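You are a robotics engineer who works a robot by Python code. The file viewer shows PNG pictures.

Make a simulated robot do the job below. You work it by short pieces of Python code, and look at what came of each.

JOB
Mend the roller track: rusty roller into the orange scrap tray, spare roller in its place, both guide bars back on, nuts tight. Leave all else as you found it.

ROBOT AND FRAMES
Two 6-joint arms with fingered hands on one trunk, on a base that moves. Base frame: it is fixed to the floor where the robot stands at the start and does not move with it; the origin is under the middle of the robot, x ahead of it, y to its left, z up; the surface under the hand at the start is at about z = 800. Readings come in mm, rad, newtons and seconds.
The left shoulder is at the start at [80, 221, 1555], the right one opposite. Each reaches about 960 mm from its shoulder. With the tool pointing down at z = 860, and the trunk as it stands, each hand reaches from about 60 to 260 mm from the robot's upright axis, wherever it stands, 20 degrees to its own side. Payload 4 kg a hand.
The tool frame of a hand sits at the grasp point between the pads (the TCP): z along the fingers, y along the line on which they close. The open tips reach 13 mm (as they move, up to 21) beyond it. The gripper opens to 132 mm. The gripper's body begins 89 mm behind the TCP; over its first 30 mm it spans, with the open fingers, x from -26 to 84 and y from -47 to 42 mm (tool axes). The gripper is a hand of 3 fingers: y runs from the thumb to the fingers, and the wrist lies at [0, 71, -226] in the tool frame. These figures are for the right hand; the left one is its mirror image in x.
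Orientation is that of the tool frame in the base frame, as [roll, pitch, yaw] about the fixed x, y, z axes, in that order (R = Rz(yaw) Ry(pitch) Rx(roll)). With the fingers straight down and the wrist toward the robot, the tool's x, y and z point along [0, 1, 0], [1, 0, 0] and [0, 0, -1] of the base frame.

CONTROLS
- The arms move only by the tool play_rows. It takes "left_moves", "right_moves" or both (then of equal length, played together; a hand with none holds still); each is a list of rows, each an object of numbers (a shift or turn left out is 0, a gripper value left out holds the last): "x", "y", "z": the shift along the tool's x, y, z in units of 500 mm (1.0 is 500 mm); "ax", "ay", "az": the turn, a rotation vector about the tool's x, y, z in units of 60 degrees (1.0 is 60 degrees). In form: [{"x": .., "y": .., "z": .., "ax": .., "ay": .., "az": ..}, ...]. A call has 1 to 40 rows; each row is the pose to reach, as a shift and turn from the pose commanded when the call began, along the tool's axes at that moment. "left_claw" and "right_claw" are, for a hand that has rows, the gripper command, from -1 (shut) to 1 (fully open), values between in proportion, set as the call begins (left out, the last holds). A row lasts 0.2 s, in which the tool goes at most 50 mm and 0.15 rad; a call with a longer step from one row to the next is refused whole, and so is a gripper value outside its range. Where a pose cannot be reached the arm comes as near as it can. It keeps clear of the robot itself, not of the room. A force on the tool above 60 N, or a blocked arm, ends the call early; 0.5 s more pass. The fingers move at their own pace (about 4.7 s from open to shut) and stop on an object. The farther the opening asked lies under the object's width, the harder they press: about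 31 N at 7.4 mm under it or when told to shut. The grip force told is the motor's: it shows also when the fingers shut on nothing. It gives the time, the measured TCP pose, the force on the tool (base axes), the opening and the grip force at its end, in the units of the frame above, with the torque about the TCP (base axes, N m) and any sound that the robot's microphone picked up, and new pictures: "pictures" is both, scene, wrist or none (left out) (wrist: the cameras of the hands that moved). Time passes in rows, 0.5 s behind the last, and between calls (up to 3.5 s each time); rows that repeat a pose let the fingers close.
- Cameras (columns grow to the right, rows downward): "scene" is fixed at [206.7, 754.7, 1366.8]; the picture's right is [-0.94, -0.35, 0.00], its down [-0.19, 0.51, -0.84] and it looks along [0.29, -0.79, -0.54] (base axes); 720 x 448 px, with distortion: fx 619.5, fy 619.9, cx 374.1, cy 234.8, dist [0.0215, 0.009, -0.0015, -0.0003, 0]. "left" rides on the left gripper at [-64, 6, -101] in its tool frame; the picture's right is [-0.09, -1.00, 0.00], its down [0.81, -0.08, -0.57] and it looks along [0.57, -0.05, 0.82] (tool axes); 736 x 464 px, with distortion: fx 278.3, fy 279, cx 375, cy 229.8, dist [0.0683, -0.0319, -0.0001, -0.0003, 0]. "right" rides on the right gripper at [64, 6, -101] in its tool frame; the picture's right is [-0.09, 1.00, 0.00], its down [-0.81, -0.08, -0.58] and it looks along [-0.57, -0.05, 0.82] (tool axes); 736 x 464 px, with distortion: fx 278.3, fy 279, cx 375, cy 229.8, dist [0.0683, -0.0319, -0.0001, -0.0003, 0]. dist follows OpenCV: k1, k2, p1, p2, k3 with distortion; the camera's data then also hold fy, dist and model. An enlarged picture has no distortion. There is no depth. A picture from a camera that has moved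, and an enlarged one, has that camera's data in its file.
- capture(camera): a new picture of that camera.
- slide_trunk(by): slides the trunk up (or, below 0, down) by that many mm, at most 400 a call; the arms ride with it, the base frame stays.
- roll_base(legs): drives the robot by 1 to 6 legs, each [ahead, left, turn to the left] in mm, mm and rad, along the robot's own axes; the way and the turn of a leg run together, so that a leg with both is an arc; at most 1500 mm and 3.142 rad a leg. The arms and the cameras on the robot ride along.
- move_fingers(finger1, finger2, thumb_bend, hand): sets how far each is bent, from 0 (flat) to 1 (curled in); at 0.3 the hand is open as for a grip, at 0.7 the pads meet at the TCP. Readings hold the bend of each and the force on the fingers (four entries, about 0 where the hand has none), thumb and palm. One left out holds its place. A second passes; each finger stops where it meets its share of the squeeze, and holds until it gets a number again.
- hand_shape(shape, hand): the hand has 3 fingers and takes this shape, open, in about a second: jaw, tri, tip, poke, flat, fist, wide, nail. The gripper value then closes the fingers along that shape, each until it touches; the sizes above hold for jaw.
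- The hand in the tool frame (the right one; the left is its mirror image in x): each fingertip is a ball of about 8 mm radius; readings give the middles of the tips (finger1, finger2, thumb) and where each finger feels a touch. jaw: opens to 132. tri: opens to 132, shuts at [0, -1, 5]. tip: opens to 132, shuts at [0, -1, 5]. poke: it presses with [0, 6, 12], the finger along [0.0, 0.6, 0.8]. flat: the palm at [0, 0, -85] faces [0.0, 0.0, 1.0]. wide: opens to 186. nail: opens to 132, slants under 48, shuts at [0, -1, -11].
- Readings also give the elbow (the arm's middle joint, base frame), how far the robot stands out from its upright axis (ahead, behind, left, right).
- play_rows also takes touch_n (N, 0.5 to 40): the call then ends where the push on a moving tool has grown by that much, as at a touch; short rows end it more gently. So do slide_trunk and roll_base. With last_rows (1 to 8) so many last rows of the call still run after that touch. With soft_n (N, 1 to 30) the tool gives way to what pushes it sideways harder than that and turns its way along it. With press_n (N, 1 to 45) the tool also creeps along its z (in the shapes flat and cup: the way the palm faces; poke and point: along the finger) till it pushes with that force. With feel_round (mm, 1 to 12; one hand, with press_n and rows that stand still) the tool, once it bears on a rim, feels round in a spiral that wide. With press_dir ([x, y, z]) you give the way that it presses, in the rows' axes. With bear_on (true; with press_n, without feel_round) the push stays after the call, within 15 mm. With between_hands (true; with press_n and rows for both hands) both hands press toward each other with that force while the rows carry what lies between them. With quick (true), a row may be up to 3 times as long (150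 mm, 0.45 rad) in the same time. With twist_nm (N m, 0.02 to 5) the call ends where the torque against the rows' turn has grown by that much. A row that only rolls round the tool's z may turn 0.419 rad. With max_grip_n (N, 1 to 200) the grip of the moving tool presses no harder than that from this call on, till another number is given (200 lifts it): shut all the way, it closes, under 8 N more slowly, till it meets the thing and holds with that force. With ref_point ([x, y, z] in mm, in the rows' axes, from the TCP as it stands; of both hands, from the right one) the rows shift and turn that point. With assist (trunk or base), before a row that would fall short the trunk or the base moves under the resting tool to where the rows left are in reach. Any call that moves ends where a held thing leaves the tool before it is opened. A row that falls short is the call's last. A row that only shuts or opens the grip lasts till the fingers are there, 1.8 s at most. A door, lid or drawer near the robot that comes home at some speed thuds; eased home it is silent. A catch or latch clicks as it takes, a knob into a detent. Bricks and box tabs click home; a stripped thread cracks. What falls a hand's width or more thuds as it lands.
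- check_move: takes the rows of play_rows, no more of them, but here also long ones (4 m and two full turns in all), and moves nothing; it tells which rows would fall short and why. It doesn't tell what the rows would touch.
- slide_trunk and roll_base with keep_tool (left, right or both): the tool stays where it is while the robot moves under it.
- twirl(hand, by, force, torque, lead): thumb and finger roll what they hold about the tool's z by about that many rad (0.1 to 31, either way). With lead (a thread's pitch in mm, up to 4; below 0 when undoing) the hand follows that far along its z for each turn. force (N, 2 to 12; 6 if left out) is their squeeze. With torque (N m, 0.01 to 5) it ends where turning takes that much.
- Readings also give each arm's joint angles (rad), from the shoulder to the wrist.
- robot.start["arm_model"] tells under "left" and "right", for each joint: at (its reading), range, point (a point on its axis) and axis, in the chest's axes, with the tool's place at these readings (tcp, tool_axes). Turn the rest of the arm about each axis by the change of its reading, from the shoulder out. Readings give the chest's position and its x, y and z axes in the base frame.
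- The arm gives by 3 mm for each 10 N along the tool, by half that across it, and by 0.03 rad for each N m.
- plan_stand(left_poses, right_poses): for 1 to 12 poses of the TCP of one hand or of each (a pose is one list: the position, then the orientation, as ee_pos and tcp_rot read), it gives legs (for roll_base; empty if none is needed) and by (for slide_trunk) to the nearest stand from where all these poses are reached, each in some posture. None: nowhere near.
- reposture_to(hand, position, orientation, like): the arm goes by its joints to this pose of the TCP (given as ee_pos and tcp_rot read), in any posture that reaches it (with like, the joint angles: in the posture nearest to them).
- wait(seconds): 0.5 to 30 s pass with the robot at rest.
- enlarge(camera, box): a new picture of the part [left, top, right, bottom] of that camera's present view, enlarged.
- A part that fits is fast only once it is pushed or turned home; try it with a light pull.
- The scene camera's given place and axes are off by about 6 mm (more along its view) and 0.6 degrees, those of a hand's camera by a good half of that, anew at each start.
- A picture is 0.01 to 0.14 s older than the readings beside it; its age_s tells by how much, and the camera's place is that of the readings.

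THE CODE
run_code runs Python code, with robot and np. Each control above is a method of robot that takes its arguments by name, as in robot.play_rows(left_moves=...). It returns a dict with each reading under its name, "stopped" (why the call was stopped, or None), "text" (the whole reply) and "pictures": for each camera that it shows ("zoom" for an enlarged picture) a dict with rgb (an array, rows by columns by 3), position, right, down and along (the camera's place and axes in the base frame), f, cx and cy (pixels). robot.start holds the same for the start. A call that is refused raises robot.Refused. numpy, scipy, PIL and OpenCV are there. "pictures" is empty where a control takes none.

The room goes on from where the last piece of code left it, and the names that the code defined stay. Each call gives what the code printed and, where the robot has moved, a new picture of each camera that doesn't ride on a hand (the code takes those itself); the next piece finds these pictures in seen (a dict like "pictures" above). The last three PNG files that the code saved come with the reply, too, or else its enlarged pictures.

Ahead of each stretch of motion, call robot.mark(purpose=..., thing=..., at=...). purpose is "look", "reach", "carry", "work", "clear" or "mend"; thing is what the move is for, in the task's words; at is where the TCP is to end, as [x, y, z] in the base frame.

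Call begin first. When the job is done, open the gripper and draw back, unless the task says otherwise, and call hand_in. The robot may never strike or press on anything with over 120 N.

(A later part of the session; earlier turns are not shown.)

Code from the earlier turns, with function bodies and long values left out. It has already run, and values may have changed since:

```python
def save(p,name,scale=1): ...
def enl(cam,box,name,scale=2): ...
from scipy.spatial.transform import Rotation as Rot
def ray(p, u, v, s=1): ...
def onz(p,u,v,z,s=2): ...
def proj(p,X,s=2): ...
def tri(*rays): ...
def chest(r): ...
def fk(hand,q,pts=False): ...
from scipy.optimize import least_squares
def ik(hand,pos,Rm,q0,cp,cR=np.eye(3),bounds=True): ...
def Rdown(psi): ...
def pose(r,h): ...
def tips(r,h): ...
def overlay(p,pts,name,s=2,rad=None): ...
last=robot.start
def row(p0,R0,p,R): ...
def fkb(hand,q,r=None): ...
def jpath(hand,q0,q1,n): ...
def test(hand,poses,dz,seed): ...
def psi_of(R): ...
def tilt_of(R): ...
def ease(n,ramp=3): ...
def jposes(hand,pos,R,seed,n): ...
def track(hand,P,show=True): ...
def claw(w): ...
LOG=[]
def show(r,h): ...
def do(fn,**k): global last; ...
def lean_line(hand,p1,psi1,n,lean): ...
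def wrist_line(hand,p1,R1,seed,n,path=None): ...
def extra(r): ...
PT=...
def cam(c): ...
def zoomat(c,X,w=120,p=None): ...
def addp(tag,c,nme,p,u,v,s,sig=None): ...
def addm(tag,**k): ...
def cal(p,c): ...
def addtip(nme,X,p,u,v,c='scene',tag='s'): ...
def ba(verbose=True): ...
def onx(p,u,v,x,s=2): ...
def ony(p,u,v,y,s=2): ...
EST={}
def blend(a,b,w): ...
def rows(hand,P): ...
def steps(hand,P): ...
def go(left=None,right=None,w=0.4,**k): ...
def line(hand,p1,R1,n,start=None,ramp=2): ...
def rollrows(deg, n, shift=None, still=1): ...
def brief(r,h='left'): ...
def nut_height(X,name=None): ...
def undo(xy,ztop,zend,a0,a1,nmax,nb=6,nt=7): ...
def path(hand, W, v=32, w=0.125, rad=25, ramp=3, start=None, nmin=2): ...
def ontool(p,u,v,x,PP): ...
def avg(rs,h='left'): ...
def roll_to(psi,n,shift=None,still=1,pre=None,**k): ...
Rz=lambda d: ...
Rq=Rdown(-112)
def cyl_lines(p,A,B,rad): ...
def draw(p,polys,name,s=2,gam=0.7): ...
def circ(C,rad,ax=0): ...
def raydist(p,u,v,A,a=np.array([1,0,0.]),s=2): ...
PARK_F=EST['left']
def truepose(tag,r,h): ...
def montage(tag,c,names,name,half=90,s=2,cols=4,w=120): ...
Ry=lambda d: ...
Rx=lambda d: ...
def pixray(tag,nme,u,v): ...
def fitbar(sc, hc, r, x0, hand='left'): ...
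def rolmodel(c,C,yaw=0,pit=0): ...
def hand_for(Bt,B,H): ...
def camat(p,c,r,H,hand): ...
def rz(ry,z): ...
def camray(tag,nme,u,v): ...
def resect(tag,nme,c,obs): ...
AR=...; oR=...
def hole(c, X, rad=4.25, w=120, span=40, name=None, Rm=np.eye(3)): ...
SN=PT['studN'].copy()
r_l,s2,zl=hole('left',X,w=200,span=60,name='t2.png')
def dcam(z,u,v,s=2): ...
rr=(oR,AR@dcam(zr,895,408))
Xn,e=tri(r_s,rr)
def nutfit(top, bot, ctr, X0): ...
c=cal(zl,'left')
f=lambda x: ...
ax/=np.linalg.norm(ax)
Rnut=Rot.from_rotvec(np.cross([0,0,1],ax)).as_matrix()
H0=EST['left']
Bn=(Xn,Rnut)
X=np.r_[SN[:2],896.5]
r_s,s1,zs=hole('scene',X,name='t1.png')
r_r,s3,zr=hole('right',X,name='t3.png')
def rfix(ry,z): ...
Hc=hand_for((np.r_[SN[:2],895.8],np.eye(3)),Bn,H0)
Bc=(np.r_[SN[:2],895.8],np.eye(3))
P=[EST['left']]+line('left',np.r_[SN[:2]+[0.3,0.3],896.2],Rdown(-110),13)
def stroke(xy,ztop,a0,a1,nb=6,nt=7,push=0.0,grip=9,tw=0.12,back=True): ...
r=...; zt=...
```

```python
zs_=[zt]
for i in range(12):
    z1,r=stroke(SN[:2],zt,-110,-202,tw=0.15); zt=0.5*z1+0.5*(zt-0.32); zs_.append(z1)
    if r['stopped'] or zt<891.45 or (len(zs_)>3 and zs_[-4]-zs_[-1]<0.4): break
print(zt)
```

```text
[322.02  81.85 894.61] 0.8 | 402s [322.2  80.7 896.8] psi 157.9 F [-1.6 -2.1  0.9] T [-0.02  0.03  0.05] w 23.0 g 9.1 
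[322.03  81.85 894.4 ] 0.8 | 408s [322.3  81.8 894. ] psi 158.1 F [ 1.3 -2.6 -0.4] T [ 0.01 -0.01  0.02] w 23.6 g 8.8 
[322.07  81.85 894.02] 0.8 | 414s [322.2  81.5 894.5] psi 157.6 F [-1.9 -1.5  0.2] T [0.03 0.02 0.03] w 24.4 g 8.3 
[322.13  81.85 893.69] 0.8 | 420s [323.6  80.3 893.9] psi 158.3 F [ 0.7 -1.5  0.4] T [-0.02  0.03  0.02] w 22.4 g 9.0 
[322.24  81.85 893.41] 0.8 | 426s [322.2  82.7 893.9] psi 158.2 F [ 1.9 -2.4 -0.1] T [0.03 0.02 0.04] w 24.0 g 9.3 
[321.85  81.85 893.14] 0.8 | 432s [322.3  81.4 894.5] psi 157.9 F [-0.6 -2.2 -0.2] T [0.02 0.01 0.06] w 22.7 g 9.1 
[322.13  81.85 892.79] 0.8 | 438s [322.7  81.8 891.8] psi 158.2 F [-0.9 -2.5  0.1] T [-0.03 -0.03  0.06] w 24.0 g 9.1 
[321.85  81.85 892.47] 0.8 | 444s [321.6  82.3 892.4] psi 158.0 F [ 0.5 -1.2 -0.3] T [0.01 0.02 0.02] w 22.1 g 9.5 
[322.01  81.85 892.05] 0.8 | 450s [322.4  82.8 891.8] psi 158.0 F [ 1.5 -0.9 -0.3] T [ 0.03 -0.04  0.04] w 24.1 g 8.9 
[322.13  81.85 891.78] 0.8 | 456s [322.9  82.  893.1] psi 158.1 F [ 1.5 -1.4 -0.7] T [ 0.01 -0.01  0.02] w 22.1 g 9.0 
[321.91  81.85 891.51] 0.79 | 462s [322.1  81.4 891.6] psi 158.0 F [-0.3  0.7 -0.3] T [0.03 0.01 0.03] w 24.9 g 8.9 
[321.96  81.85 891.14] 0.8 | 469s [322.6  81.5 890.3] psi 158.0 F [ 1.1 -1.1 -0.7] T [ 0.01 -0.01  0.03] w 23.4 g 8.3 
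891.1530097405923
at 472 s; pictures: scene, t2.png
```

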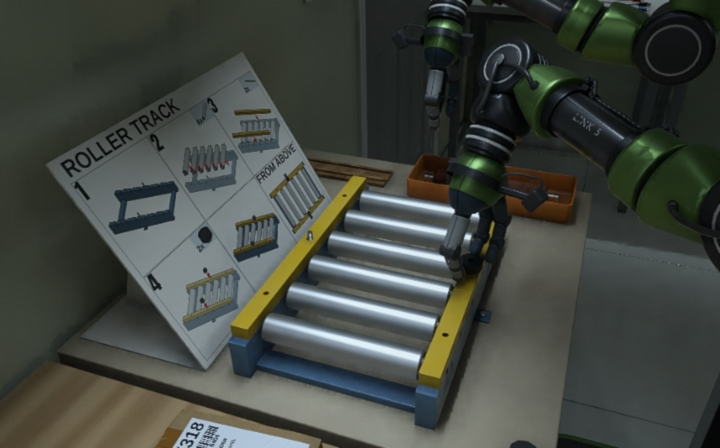

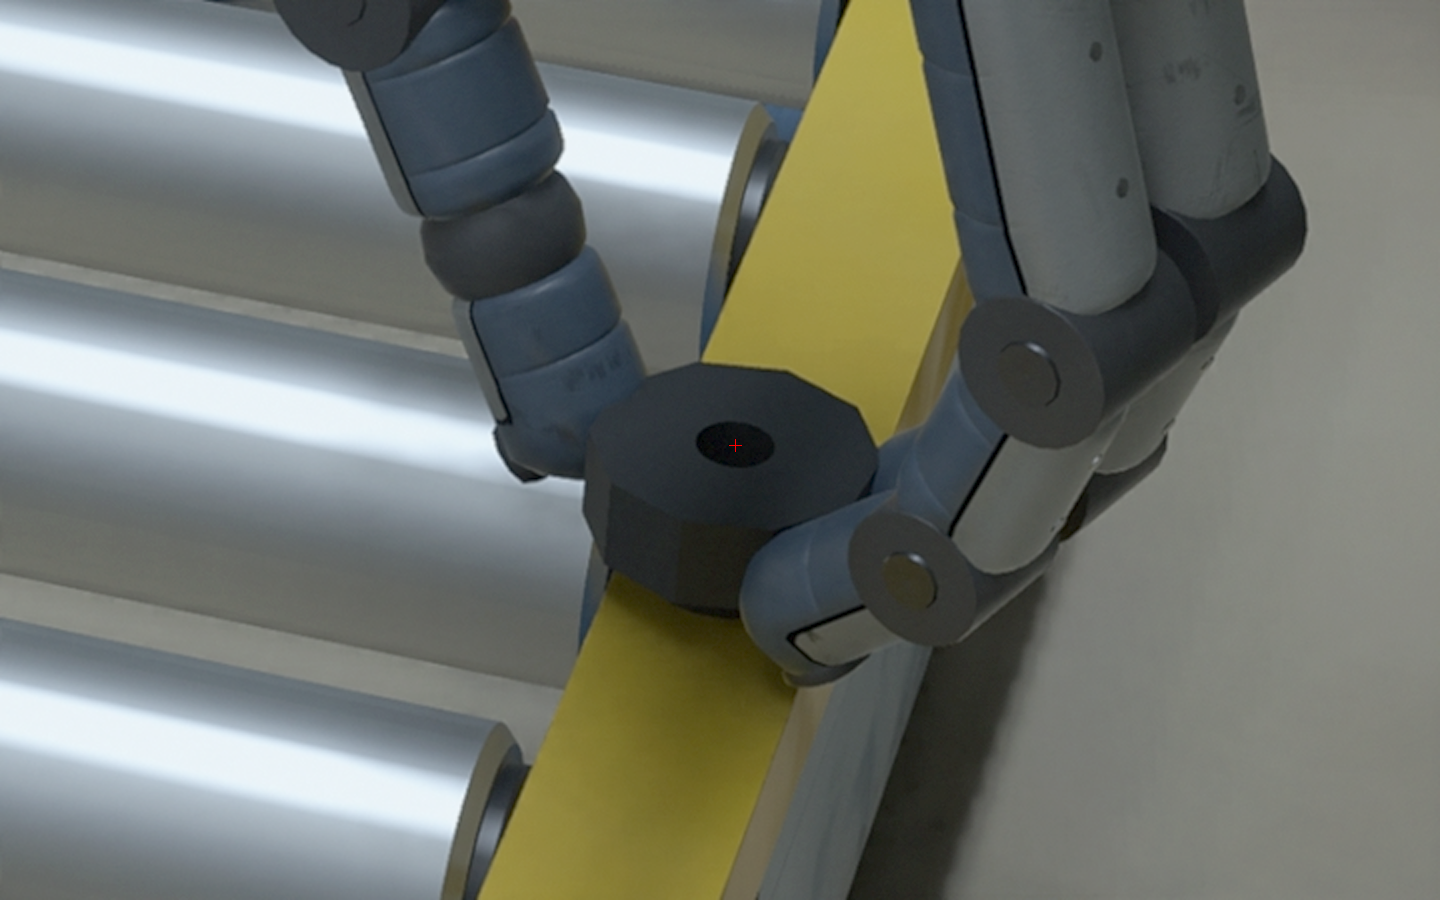

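```python
for i in range(2):
    z1,r=stroke(SN[:2],max(zt,891.1),-110,-202,nt=14,grip=22,tw=0.35,back=False); extra(r)
    if r['stopped'] or abs(r['left_torque'][2])>0.2 or i==1: break
    roll_to(-110,6,left_claw=claw(41))
z=zoomat('left',PT['nutN'],240); overlay(cal(z,'left'),[],'t1.png',1)
```

```text
[322.02  81.85 890.93] 0.79 | 476s [321.4  82.  890.4] psi 157.8 F [ 2.6 -0.1 -0.2] T [-0.01  0.07  0.01] w 23.6 g 21.9 
   >> left_touch: [[-8.7, 13.1, 4.9], [8.3, 15.4, 5.5], [1.2, -15.2, 2.9]]
   >> left joints allow a turn about the tool's z of: [0.0, -1.745]
[322.24  81.85 890.88] 0.8 | 484s [322.9  80.8 890.2] psi 174.4 F [ 0.6 -3.4  0.4] T [-0.02  0.01  0.2 ] w 24.2 g 22.1 stopped in row 13 (left hand): the torque grew by the amount asked; the commanded pose is now the measured one
   >> left_touch: [[-8.5, 14.1, 4.8], [8.5, 13.8, 4.8], [-0.4, -14.3, 2.2]]
   >> left joints allow a turn about the tool's z of: [0.349, -1.396]
   >> stopped in row 13 (left hand): the torque grew by the amount asked; the commanded pose is now the measured one
at 484 s; pictures: scene, t2.png, t1.png
```

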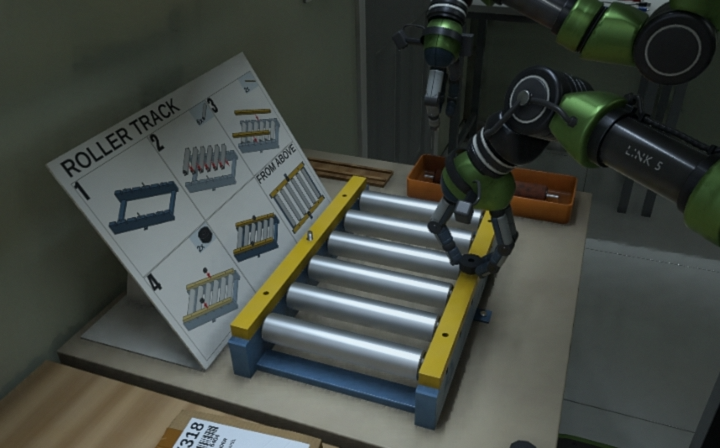

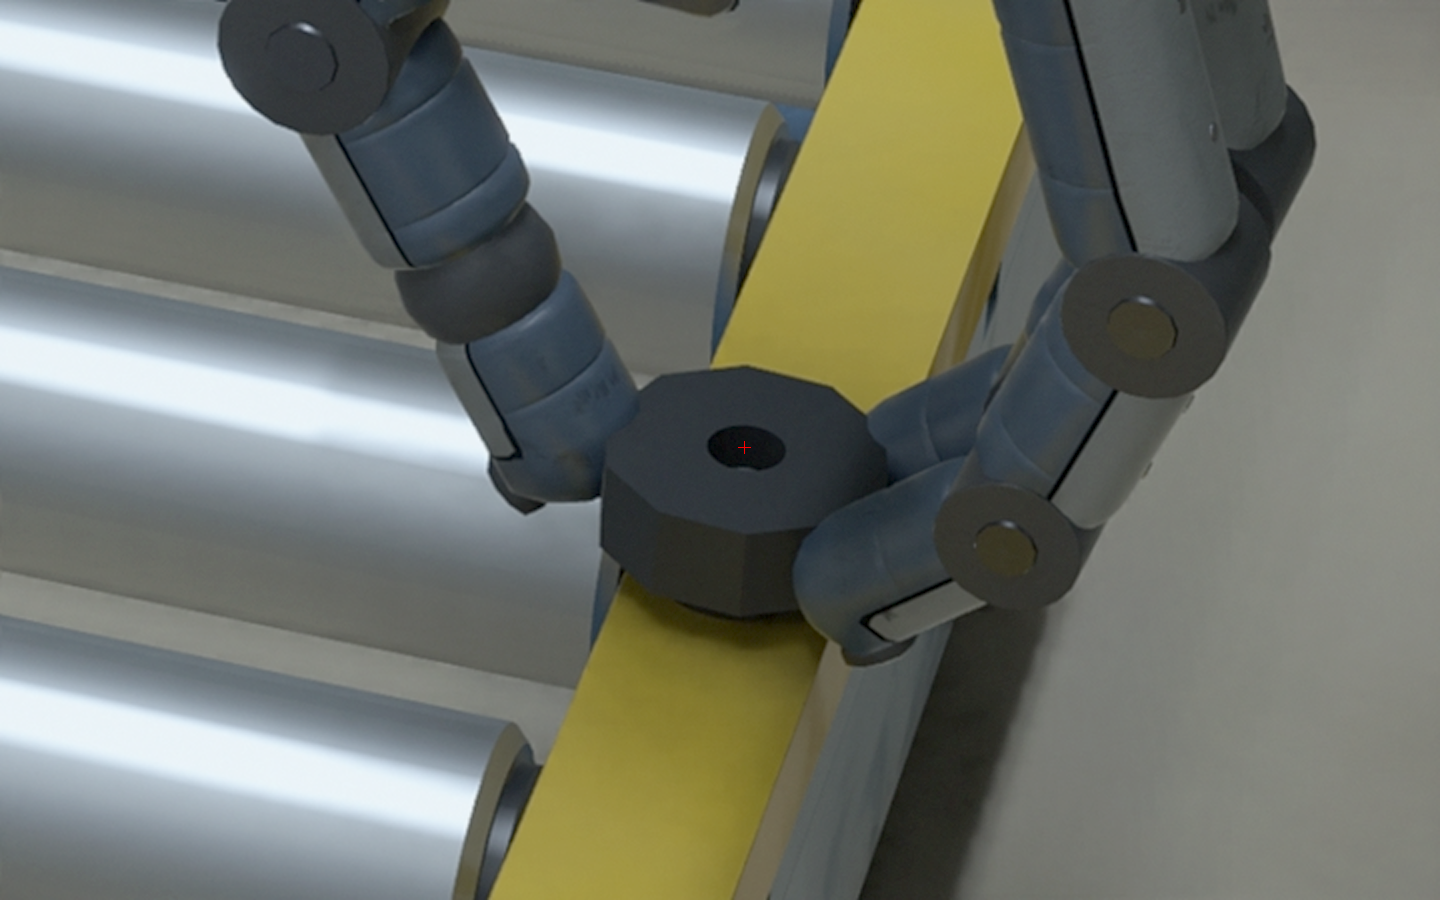

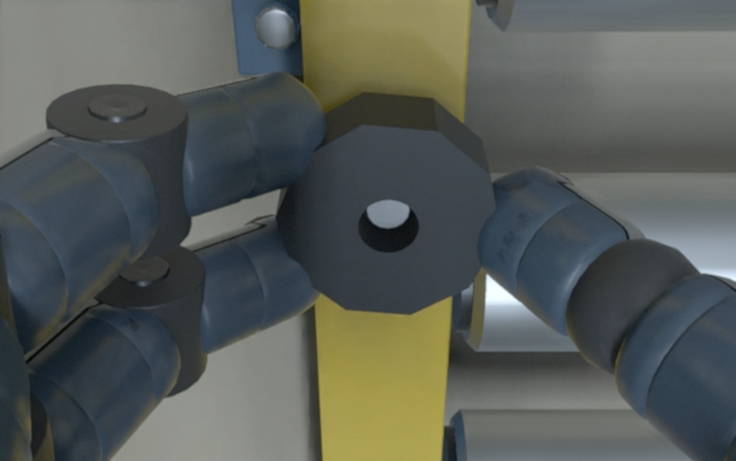

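```python
nF=rz((oR,AR@dcam(zr,338,598)),817.6); print(nF,PARK_F[0]+PARK_F[1]@[-1.5,2,0])
nF=np.r_[(nF[:2]+(PARK_F[0]+PARK_F[1]@[-1.5,2,0])[:2])/2,817.6]
EST['left']=(np.array([322.3,81.5,890.7]),pose(last,'left')[1]); p,R=EST['left']
tn=np.r_[nF[:2],817.8]-Rq[:,1]*0.5
robot.mark(purpose='reach',thing='nut of the far guide bar',at=tn.round(1).tolist())
P=[(p,R)]+path('left',[(np.r_[p[:2],924],R),(np.r_[tn[:2],890],Rq),(tn+[0,0,15],Rq)],rad=[14,28],v=32); track('left',P); print([x[0].round().tolist() for x in P])
r=go(P,left_claw=claw(42)); rdP=r
ry,s_,_=hole('left',nF,w=200,span=60,name='t2.png'); nF2=rz(ry,817.6); print(nF2,s_)
z=zoomat('scene',PT['nutN']); overlay(cal(z,'scene'),[PT['nutN']],'t1.png',2)
```

```text
[212.69 299.31 817.6 ] [212.06 300.9  817.31]
left min [-0.64 -0.75  0.    2.04 -0.69 -1.24 -2.53  0.  ] max [ 0.15 -0.44  0.    2.25 -0.38 -1.05 -1.84  0.  ] maxstep 0.1435536737043106
[[322.0, 82.0, 891.0], [322.0, 82.0, 898.0], [322.0, 82.0, 914.0], [314.0, 98.0, 921.0], [304.0, 118.0, 918.0], [294.0, 138.0, 915.0], [284.0, 157.0, 912.0], [274.0, 177.0, 909.0], [264.0, 197.0, 906.0], [255.0, 217.0, 903.0], [245.0, 237.0, 900.0], [235.0, 256.0, 897.0], [225.0, 276.0, 894.0], [215.0, 296.0, 882.0], [213.0, 301.0, 857.0], [213.0, 301.0, 840.0], [213.0, 301.0, 833.0]]
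left t 488.6 pos [213.6 300.7 833.9] psi -112.40 ztool [-1.  1.] F [-0.3, 0.4, -0.2] T [0.0, 0.01, -0.03] w 42.1 g 0.1 stop None
    tips [[-11.6, 29.8, 5.3], [11.6, 28.7, 5.1], [0.4, -30.7, 4.0]] ff [0.1, 0.0, 0.1, 0.0, 0.0, 0.0] q [ 0.14 -0.71  0.    2.05 -0.69 -1.05 -1.84] chest [1.6, -1.4, 1483.9]
   >> left joints allow a turn about the tool's z of: [0.0, -1.571]
[211.43 300.93 817.6 ] 0.94
at 489 s; pictures: scene, t2.png, t1.png
```

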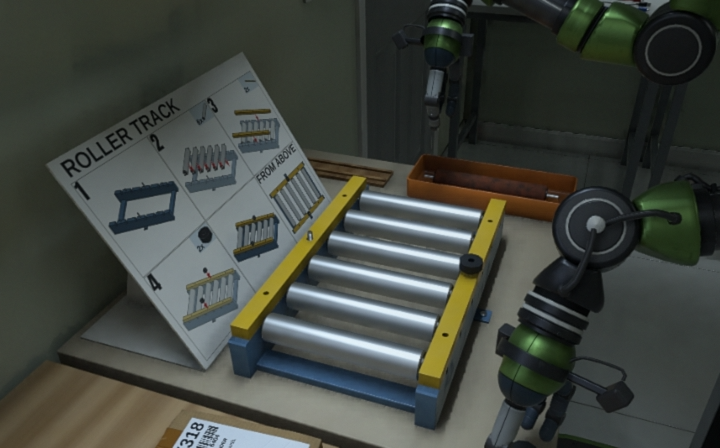

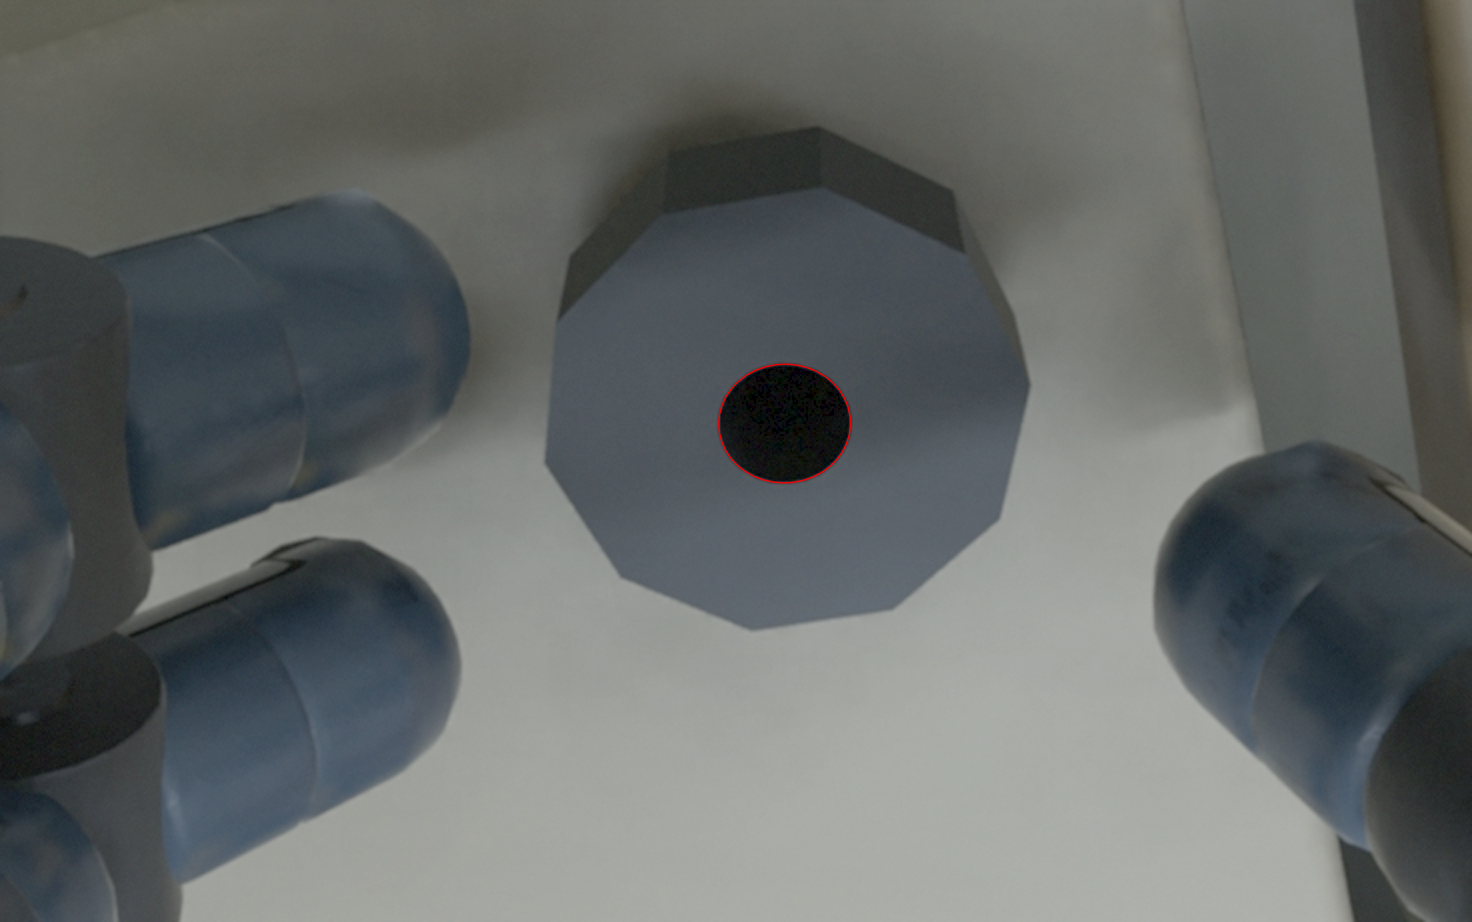

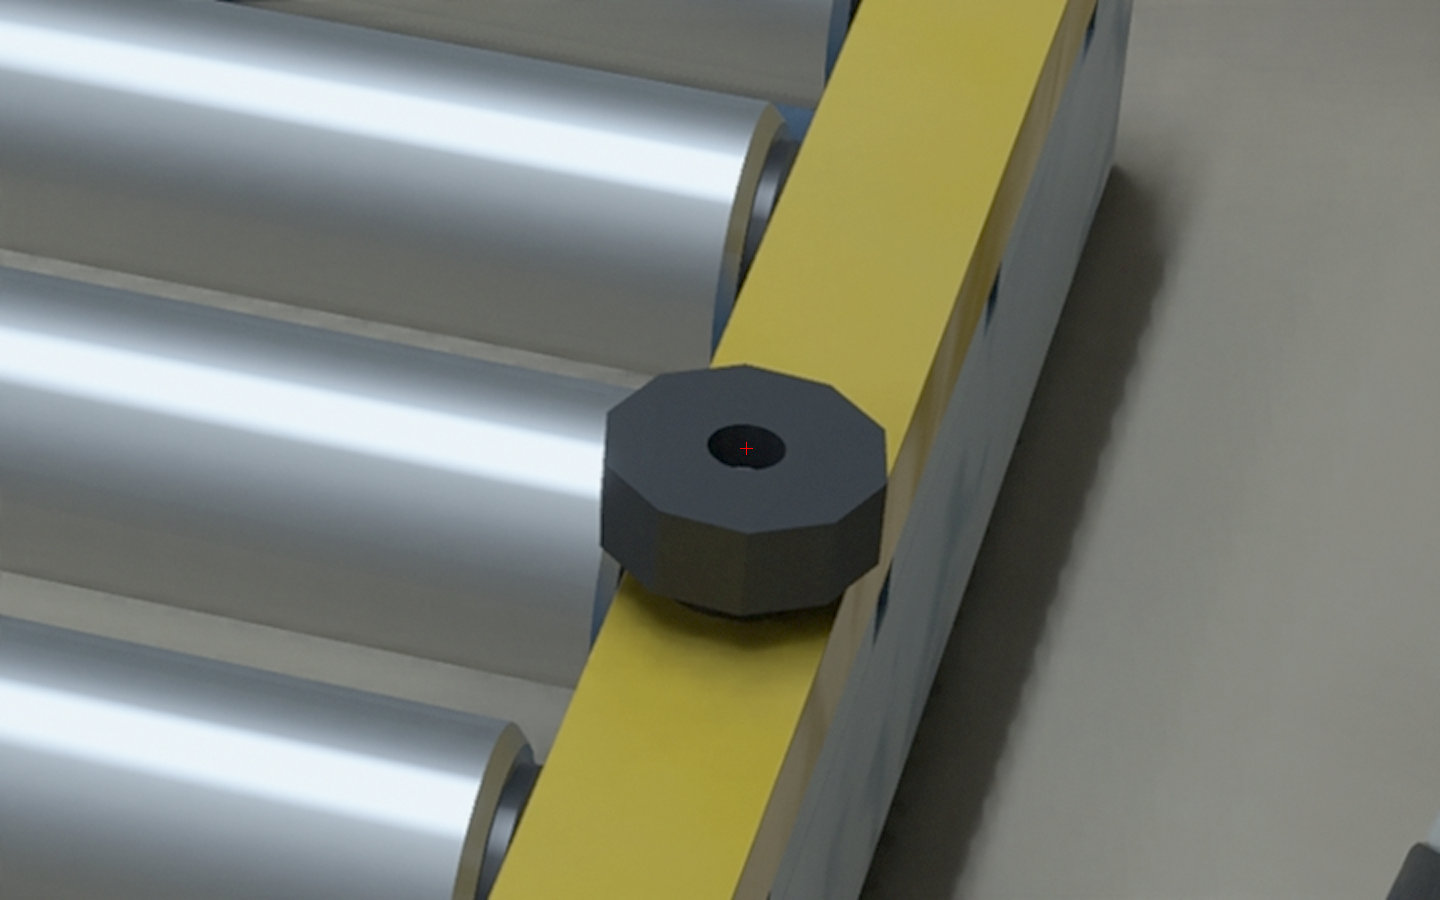

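```python
EST['left']=(np.r_[pose(rdP,'left')[0][:2],833.5],blend(EST['left'],pose(rdP,'left'),0.3)[1])
Rg=Rdown(-98)@Rx(-1.8); tn=np.r_[nF2[:2],817.7]-Rg[:,1]*0.4
P=line('left',tn,Rg,5); P=[(np.r_[tn[:2],p[2]] if i else p,R) for i,(p,R) in enumerate(P)]
r=go(P,touch_n=3,w=0.15)
r=go([EST['left']]*2,left_claw=-1,max_grip_n=9,w=0.1); assert 20<r['left_gripper_width']<28
Rn=Rdown(-110)@Rx(-1.8); SF=PT['studF'].copy(); tsn=np.r_[SF[:2],908]-Rn[:,1]*0.4
robot.mark(purpose='carry',thing='nut of the far guide bar',at=[round(tsn[0],1),round(tsn[1],1),896.5])
p,R=EST['left']
P=path('left',[(np.r_[p[:2],912],R),(tsn+[0,0,9],Rn),(tsn,Rn)],rad=[35,8],v=34); track('left',P)
r=go(P); rdQ=r
X=np.r_[SF[:2],907]
r_s,s1,zs=hole('scene',X,name='t1.png'); r_l,s2,zl=hole('left',X,w=200,span=60,name='t2.png')
print(s1,s2,tri(r_s,r_l))
lQ=cam('left'); c=cal(lQ,'left')
edges=[np.linspace([SF[0]+dx+0.45,-20,873.7],[SF[0]+dx+0.25,200,873.7],20) for dx in(-11.9,11.9)]
draw(c,edges+[circ(PT['hFL']+[0.4,0.3,0],3.9,2),circ(PT['hFR']+[0.4,0.3,0],3.9,2)]+cyl_lines(c,[500,48.5,849.6],[537,48.4,849.6],18)+cyl_lines(c,[500,114.5,849.6],[537,114.4,849.6],18),'t3.png')
```

```text
left t 490.2 pos [211.1 302.5 816.7] psi -98.20 ztool [ -1. -28.] F [-0.9, -0.4, 0.2] T [0.0, -0.02, 0.04] w 42.1 g 0.1 stop None
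    tips [[-11.6, 29.8, 5.3], [11.6, 28.7, 5.1], [0.4, -30.7, 4.0]] ff [0.0, 0.0, 0.0, 0.1, 0.1, 0.0] q [ 0.15 -0.66  0.    1.99 -0.69 -1.2  -1.65] chest [1.6, -1.4, 1483.9]
   >> left joints allow a turn about the tool's z of: [0.0, -1.047]
left t 491.8 pos [211.  302.5 816.8] psi -98.25 ztool [ -3. -27.] F [-0.5, 0.5, -0.8] T [-0.02, -0.03, 0.01] w 23.2 g 8.8 stop None
    tips [[-11.7, 20.9, 5.0], [11.5, 21.1, 5.2], [-0.6, -18.5, 4.6]] ff [4.6, 4.3, 0.0, 0.0, 9.1, 0.1] q [ 0.15 -0.66  0.    1.99 -0.69 -1.2  -1.65] chest [1.7, -1.4, 1483.9]
   >> left_mean force: [0.03, -0.01, 0.05]
   >> left_touch: [[-8.0, 15.5, 5.5], [8.5, 16.2, 5.2], [0.1, -12.1, 4.1]]
   >> right_mean force: [-0.01, -0.17, -0.06]
   >> left joints allow a turn about the tool's z of: [0.0, -1.047]
left min [-0.41 -0.69  0.    1.34 -0.68 -1.78 -1.78  0.  ] max [ 0.16  0.32  0.    2.25 -0.65 -1.22 -1.59  0.  ] maxstep 0.11916100254611038
left t 495.9 pos [557.2  82.8 907.4] psi -110.05 ztool [-14. -31.] F [-0.7, 0.9, 0.5] T [-0.01, 0.01, 0.02] w 23.0 g 8.9 stop None
    tips [[-11.7, 20.9, 5.0], [11.5, 21.1, 5.2], [-0.2, -18.0, 4.2]] ff [4.7, 4.2, 0.0, 0.0, 8.9, 0.0] q [-0.41  0.31  0.    1.36 -0.67 -1.69 -1.59] chest [3.3, -0.8, 1484.0]
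   >> left_touch: [[-8.3, 16.7, 5.5], [8.0, 15.7, 5.3], [0.3, -11.7, 3.1]]
   >> left joints allow a turn about the tool's z of: [1.396, -0.524]
0.54 0.84 (array([556.31,  78.82, 907.82]), [0.1, 0.1])
at 496 s; pictures: scene, t1.png, t2.png, t3.png
```

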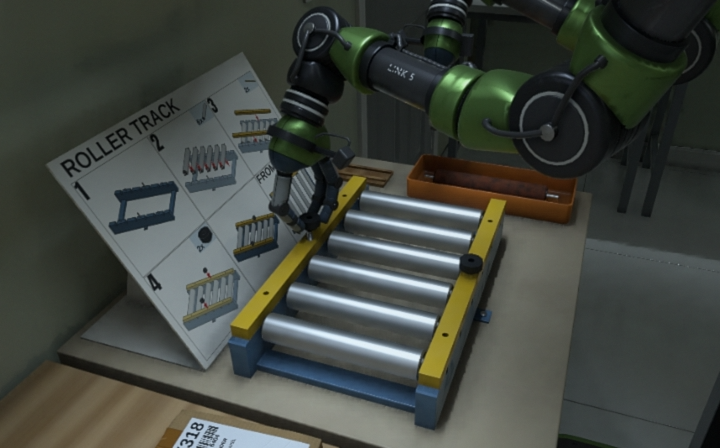

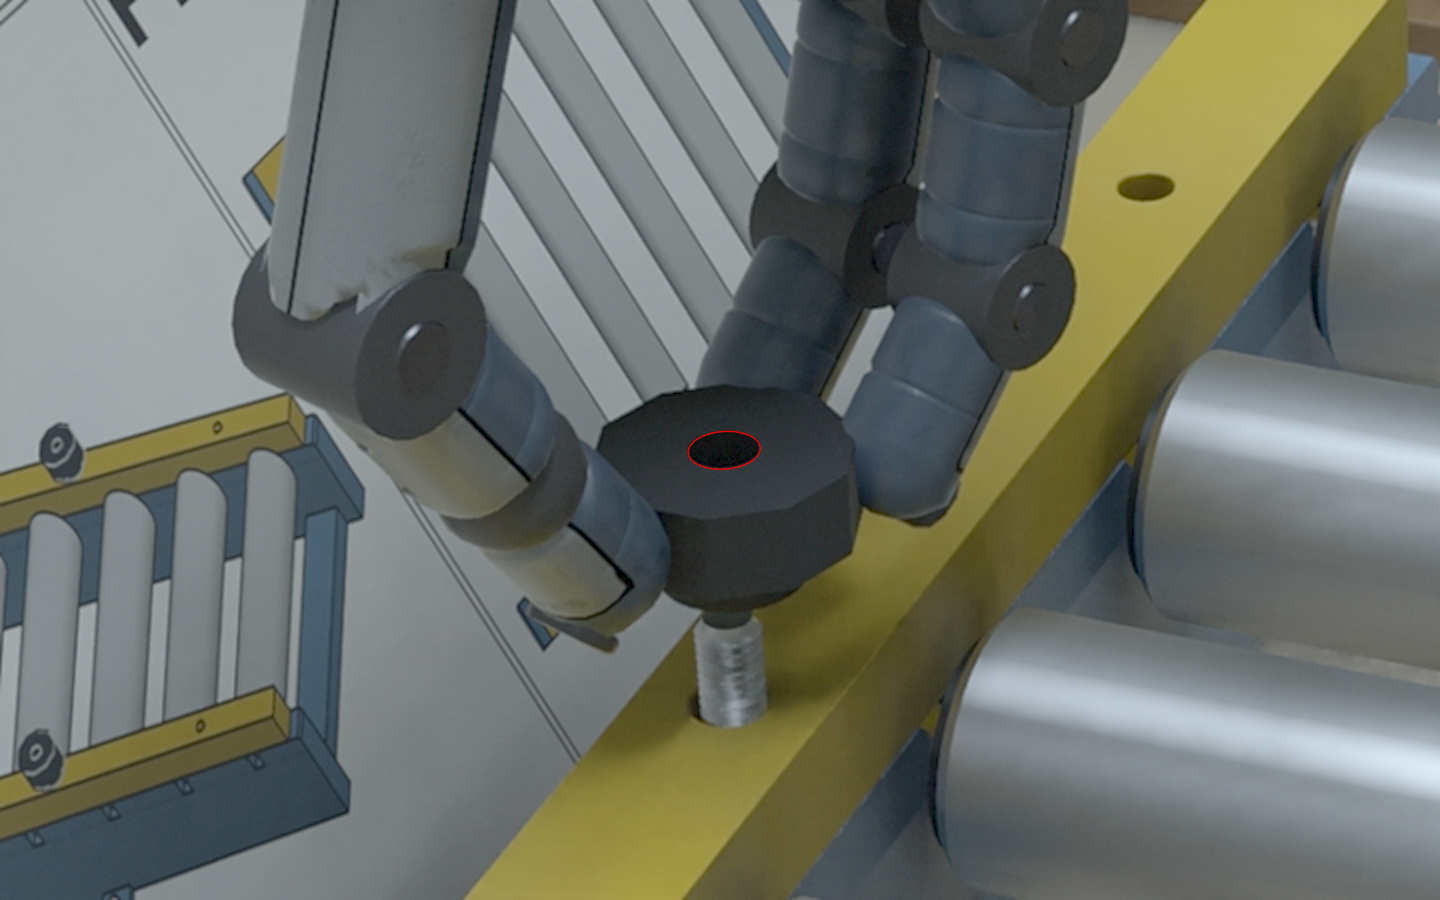

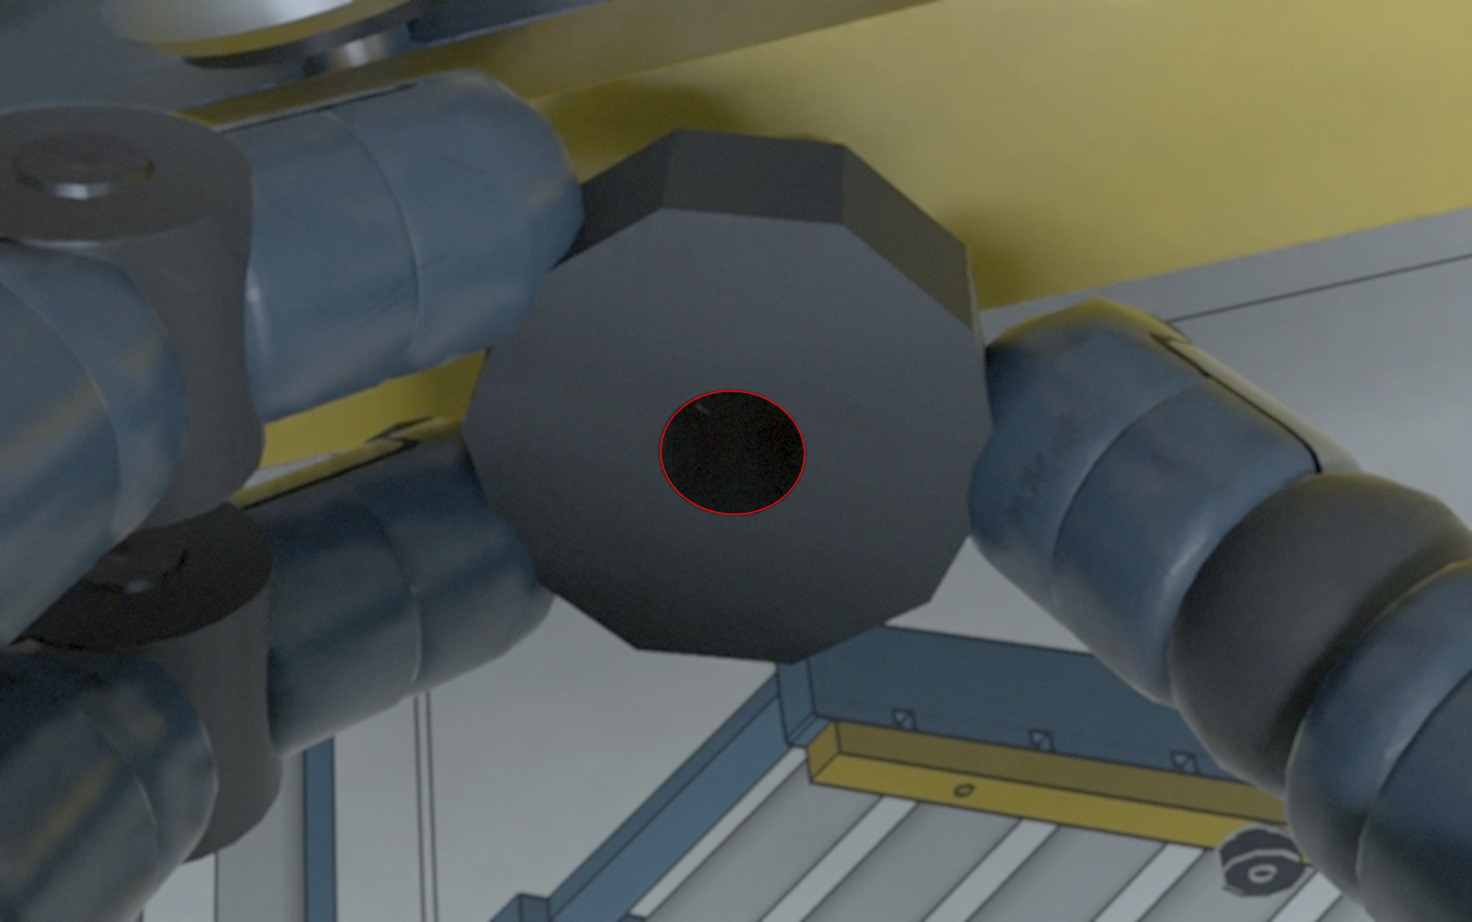

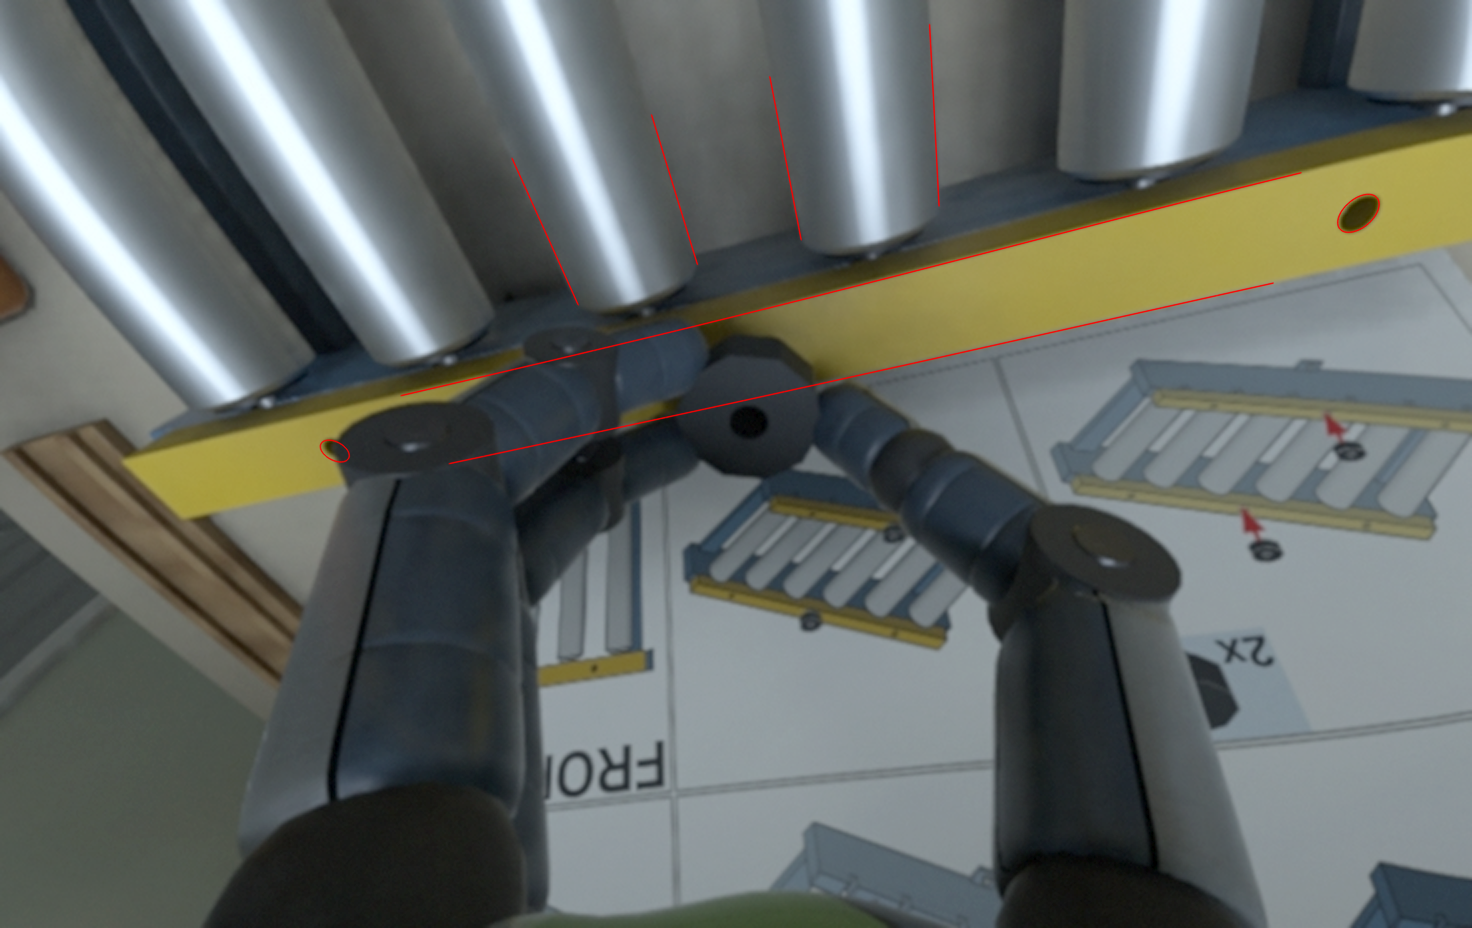

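```python
Xn=tri(r_s,r_l)[0]; c=cal(zl,'left')
_,ax=nutfit([ray(c,*x,2) for x in[(664,208),(844,223),(971,329),(928,602),(798,663),(637,649),(464,429)]],[ray(c,*x,2) for x in[(677,128),(844,145),(964,246)]],r_l,Xn)
assert np.degrees(np.linalg.norm(ax[:2]))<5
Rnut=Rot.from_rotvec(np.cross([0,0,1],ax)).as_matrix()
H0=blend(EST['left'],pose(rdQ,'left'),0.7); EST['left']=H0; Bn=(Xn,Rnut)
P=[hand_for((np.r_[SF[:2],z],np.eye(3)),Bn,H0) for z in (906,904,902,900,898.3,897,896,895,894,893)]
r=go(P,touch_n=3.5)
X=np.r_[SF[:2],896]
r_s,s1,zs=hole('scene',X,name='t1.png'); r_l,s2,zl=hole('left',X,w=200,span=60)
print(s1,s2,tri(r_s,r_l),nut_height(X))
```

```text
centre [557.13  78.65 906.54] axis tilt deg [-0.22 -0.82] [16.   11.02] cost 28.4
left t 498.4 pos [556.7  84.6 894.9] psi -110.12 ztool [-11. -39.] F [-0.5, 0.9, 0.4] T [0.02, -0.02, 0.03] w 23.7 g 8.7 stop stopped in row 10 (left hand): the force on the tool changed by as much as was asked; the commanded pose now lies on the row's line, as far along as the tool got
    tips [[-11.7, 20.9, 5.0], [12.4, 20.0, 5.3], [0.3, -19.8, 3.6]] ff [4.5, 4.9, 0.0, 0.0, 9.8, 0.0] q [-0.41  0.3   0.    1.34 -0.66 -1.66 -1.57] chest [3.6, -0.9, 1484.0]
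   >> left_touch: [[-8.2, 16.1, 4.9], [7.9, 16.0, 4.2], [0.5, -12.0, 3.8]]
   >> left joints allow a turn about the tool's z of: [1.396, -0.698]
   >> stopped in row 10 (left hand): the force on the tool changed by as much as was asked; the commanded pose now lies on the row's line, as far along as the tool got
0.57 0.68 (array([556.03,  81.61, 896.03]), [0.1, 0.1]) (array([556.15,  81.38, 895.85]), 0.78)
at 498 s; pictures: scene, t1.png
```

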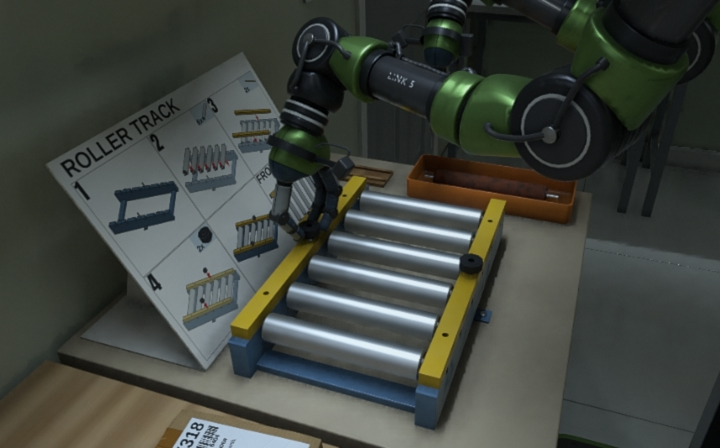

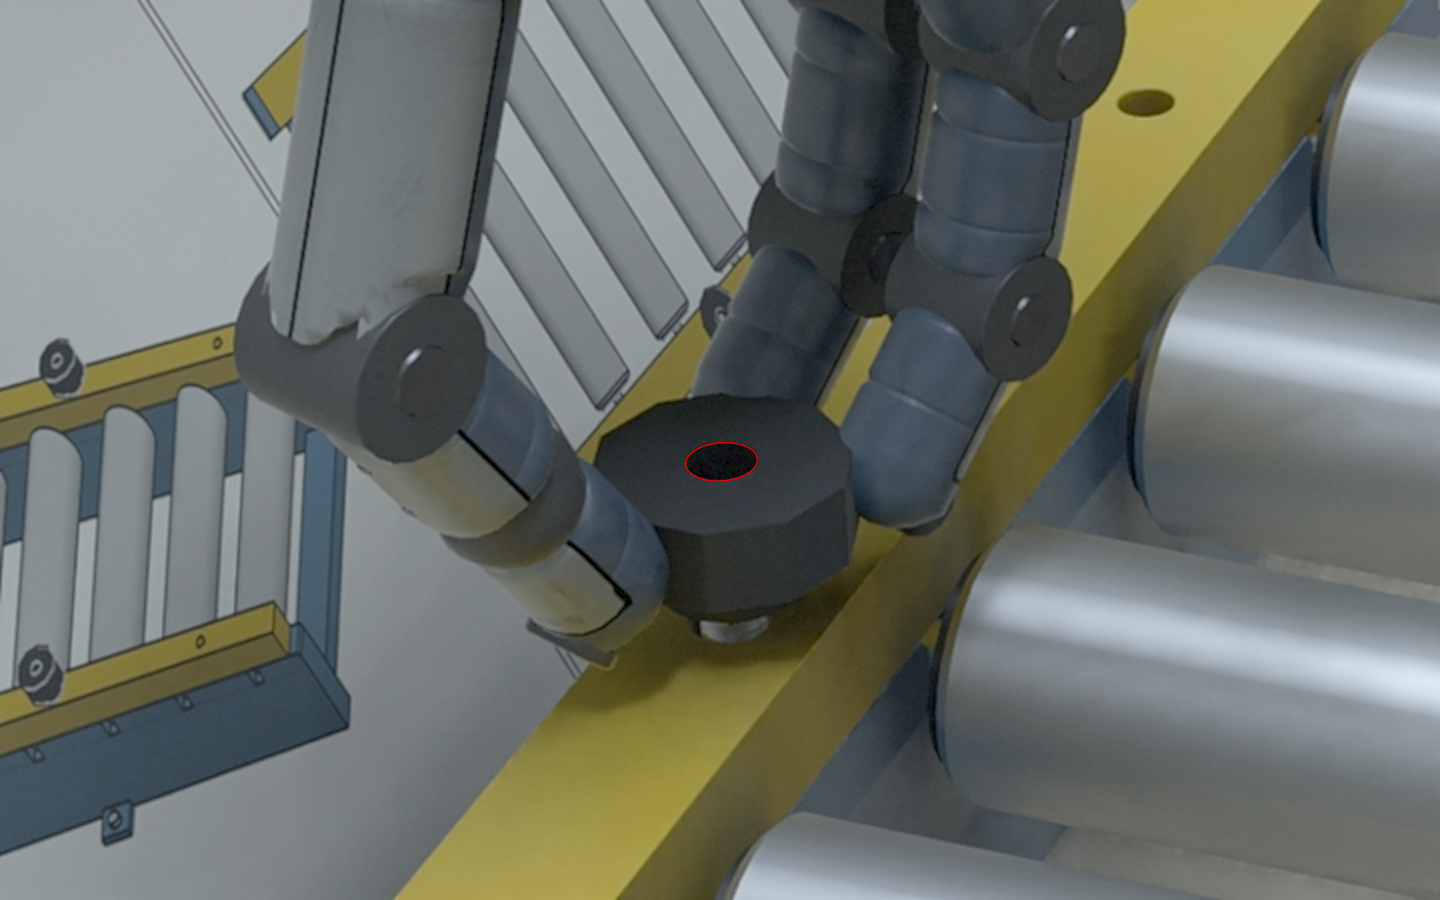

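```python
robot.mark(purpose='work',thing='nut of the far guide bar',at=[556.3,81.4,891.3])
Hc=hand_for((np.r_[SF[:2],895.9],np.eye(3)),Bn,H0); EST['left']=Hc; Bc=(np.r_[SF[:2],895.9],np.eye(3))
P=[hand_for((np.r_[SF[:2],895.9-min(1,3*t)*0.9-0.3*t],Rz(-74*t)),Bc,Hc) for t in ease(11,2)]
r=go(P,twist_nm=0.15,w=0.2); nz,_=nut_height(np.r_[SF[:2],895.6]); print(nz)
assert not r['stopped']
P=[EST['left']]+line('left',np.r_[SF[:2],896.2],Rdown(-75),15)
r=go(P,left_claw=claw(41),w=0.3)
zt=nz[2]; zs_=[zt]
for i in range(13):
    z1,r=stroke(SF[:2],zt,-75,-186.5,nb=7,nt=8,tw=0.15,push=0.6 if i<1 else 0); zt=0.5*z1+0.5*(zt-0.385); zs_.append(z1)
    if r['stopped'] or zt<891.3 or (len(zs_)>2 and zs_[-3]-zs_[-1]<0.3): break
print(zt)
```

```text
left t 501.1 pos [558.4  80.9 894.6] psi 175.94 ztool [-46.  10.] F [-3.3, 0.6, 1.9] T [-0.01, 0.05, 0.06] w 23.8 g 9.0 stop None
    tips [[-12.4, 22.2, 4.7], [12.3, 21.1, 6.1], [-0.2, -17.8, 4.3]] ff [5.9, 6.2, 0.0, 0.1, 7.7, 0.1] q [-0.32  0.15  0.    1.54 -0.17 -1.06 -2.87] chest [2.5, 0.5, 1484.1]
   >> left_touch: [[-7.6, 16.3, 5.0], [7.9, 15.5, 5.3], [-0.5, -10.4, 4.0]]
   >> left joints allow a turn about the tool's z of: [0.0, -1.92]
[556.46  81.38 895.74]
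left t 506.0 pos [557.5  80.3 896.6] psi -75.05 ztool [-1.  3.] F [-1.7, 0.8, -0.4] T [0.0, -0.02, 0.01] w 41.9 g 0.2 stop None
    tips [[-12.2, 28.4, 4.1], [11.7, 29.2, 4.8], [0.2, -28.5, 3.9]] ff [0.0, 0.1, 0.1, 0.1, 0.1, 0.0] q [-0.4   0.43  0.    1.14 -0.59 -1.98 -1.03] chest [4.6, -1.2, 1485.0]
   >> left joints allow a turn about the tool's z of: [1.92, 0.0]
[556.27  81.38 895.4 ] 0.8 | 510s [554.6  81.7 895.7] psi 173.5 F [-6.7 -0.3  1.5] T [-0.01  0.12  0.01] w 23.6 g 9.1 
[556.34  81.38 895.03] 0.8 | 517s [554.5  80.6 894.8] psi 173.2 F [-6.9  1.5 -0.2] T [0.   0.12 0.03] w 23.9 g 9.2 
[556.08  81.38 894.71] 0.8 | 524s [555.   81.8 895.5] psi 173.3 F [-6.  -2.3  0.8] T [-0.02  0.07  0.06] w 23.1 g 9.2 
[556.28  81.38 894.19] 0.8 | 531s [556.1  80.  894.5] psi 173.5 F [-6.2 -3.1  0. ] T [0.01 0.05 0.05] w 24.9 g 9.1 
[556.28  81.38 893.83] 0.8 | 538s [555.4  80.4 893.5] psi 173.4 F [-2.  -0.7  0.4] T [0.01 0.06 0.05] w 23.6 g 9.0 
[556.48  81.38 893.39] 0.8 | 545s [556.2  80.4 894.3] psi 173.6 F [-3.7 -1.9  0.8] T [-0.01  0.05  0.05] w 24.3 g 8.7 
[556.14  81.38 893.19] 0.8 | 552s [555.6  79.9 893.1] psi 173.2 F [-2.8 -1.9 -0.3] T [-0.03  0.07  0.06] w 24.6 g 9.3 
[556.34  81.38 892.76] 0.8 | 558s [554.5  80.3 892.2] psi 173.4 F [-1.7 -1.8  0.1] T [0.03 0.01 0.06] w 23.0 g 8.9 
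[556.21  81.38 892.35] 0.8 | 565s [555.9  80.2 893.4] psi 173.5 F [-3.6 -4.5 -0.3] T [-0.01  0.06  0.04] w 21.3 g 9.2 
[556.48  81.38 891.91] 0.8 | 571s [556.8  79.8 892.7] psi 173.3 F [-1.7 -1.8 -0.5] T [0.04 0.04 0.03] w 22.3 g 9.0 
[556.41  81.38 891.5 ] 0.8 | 578s [557.2  81.8 891.7] psi 173.3 F [-5.4 -4.6 -0.7] T [-0.04  0.11  0.04] w 25.0 g 9.2 
[556.34  81.38 891.18] 0.8 | 585s [554.9  81.4 889.9] psi 173.4 F [-2.4 -5.9 -0.3] T [-0.03  0.    0.03] w 24.2 g 9.2 
891.1596472735605
at 589 s; pictures: scene, t2.png
```

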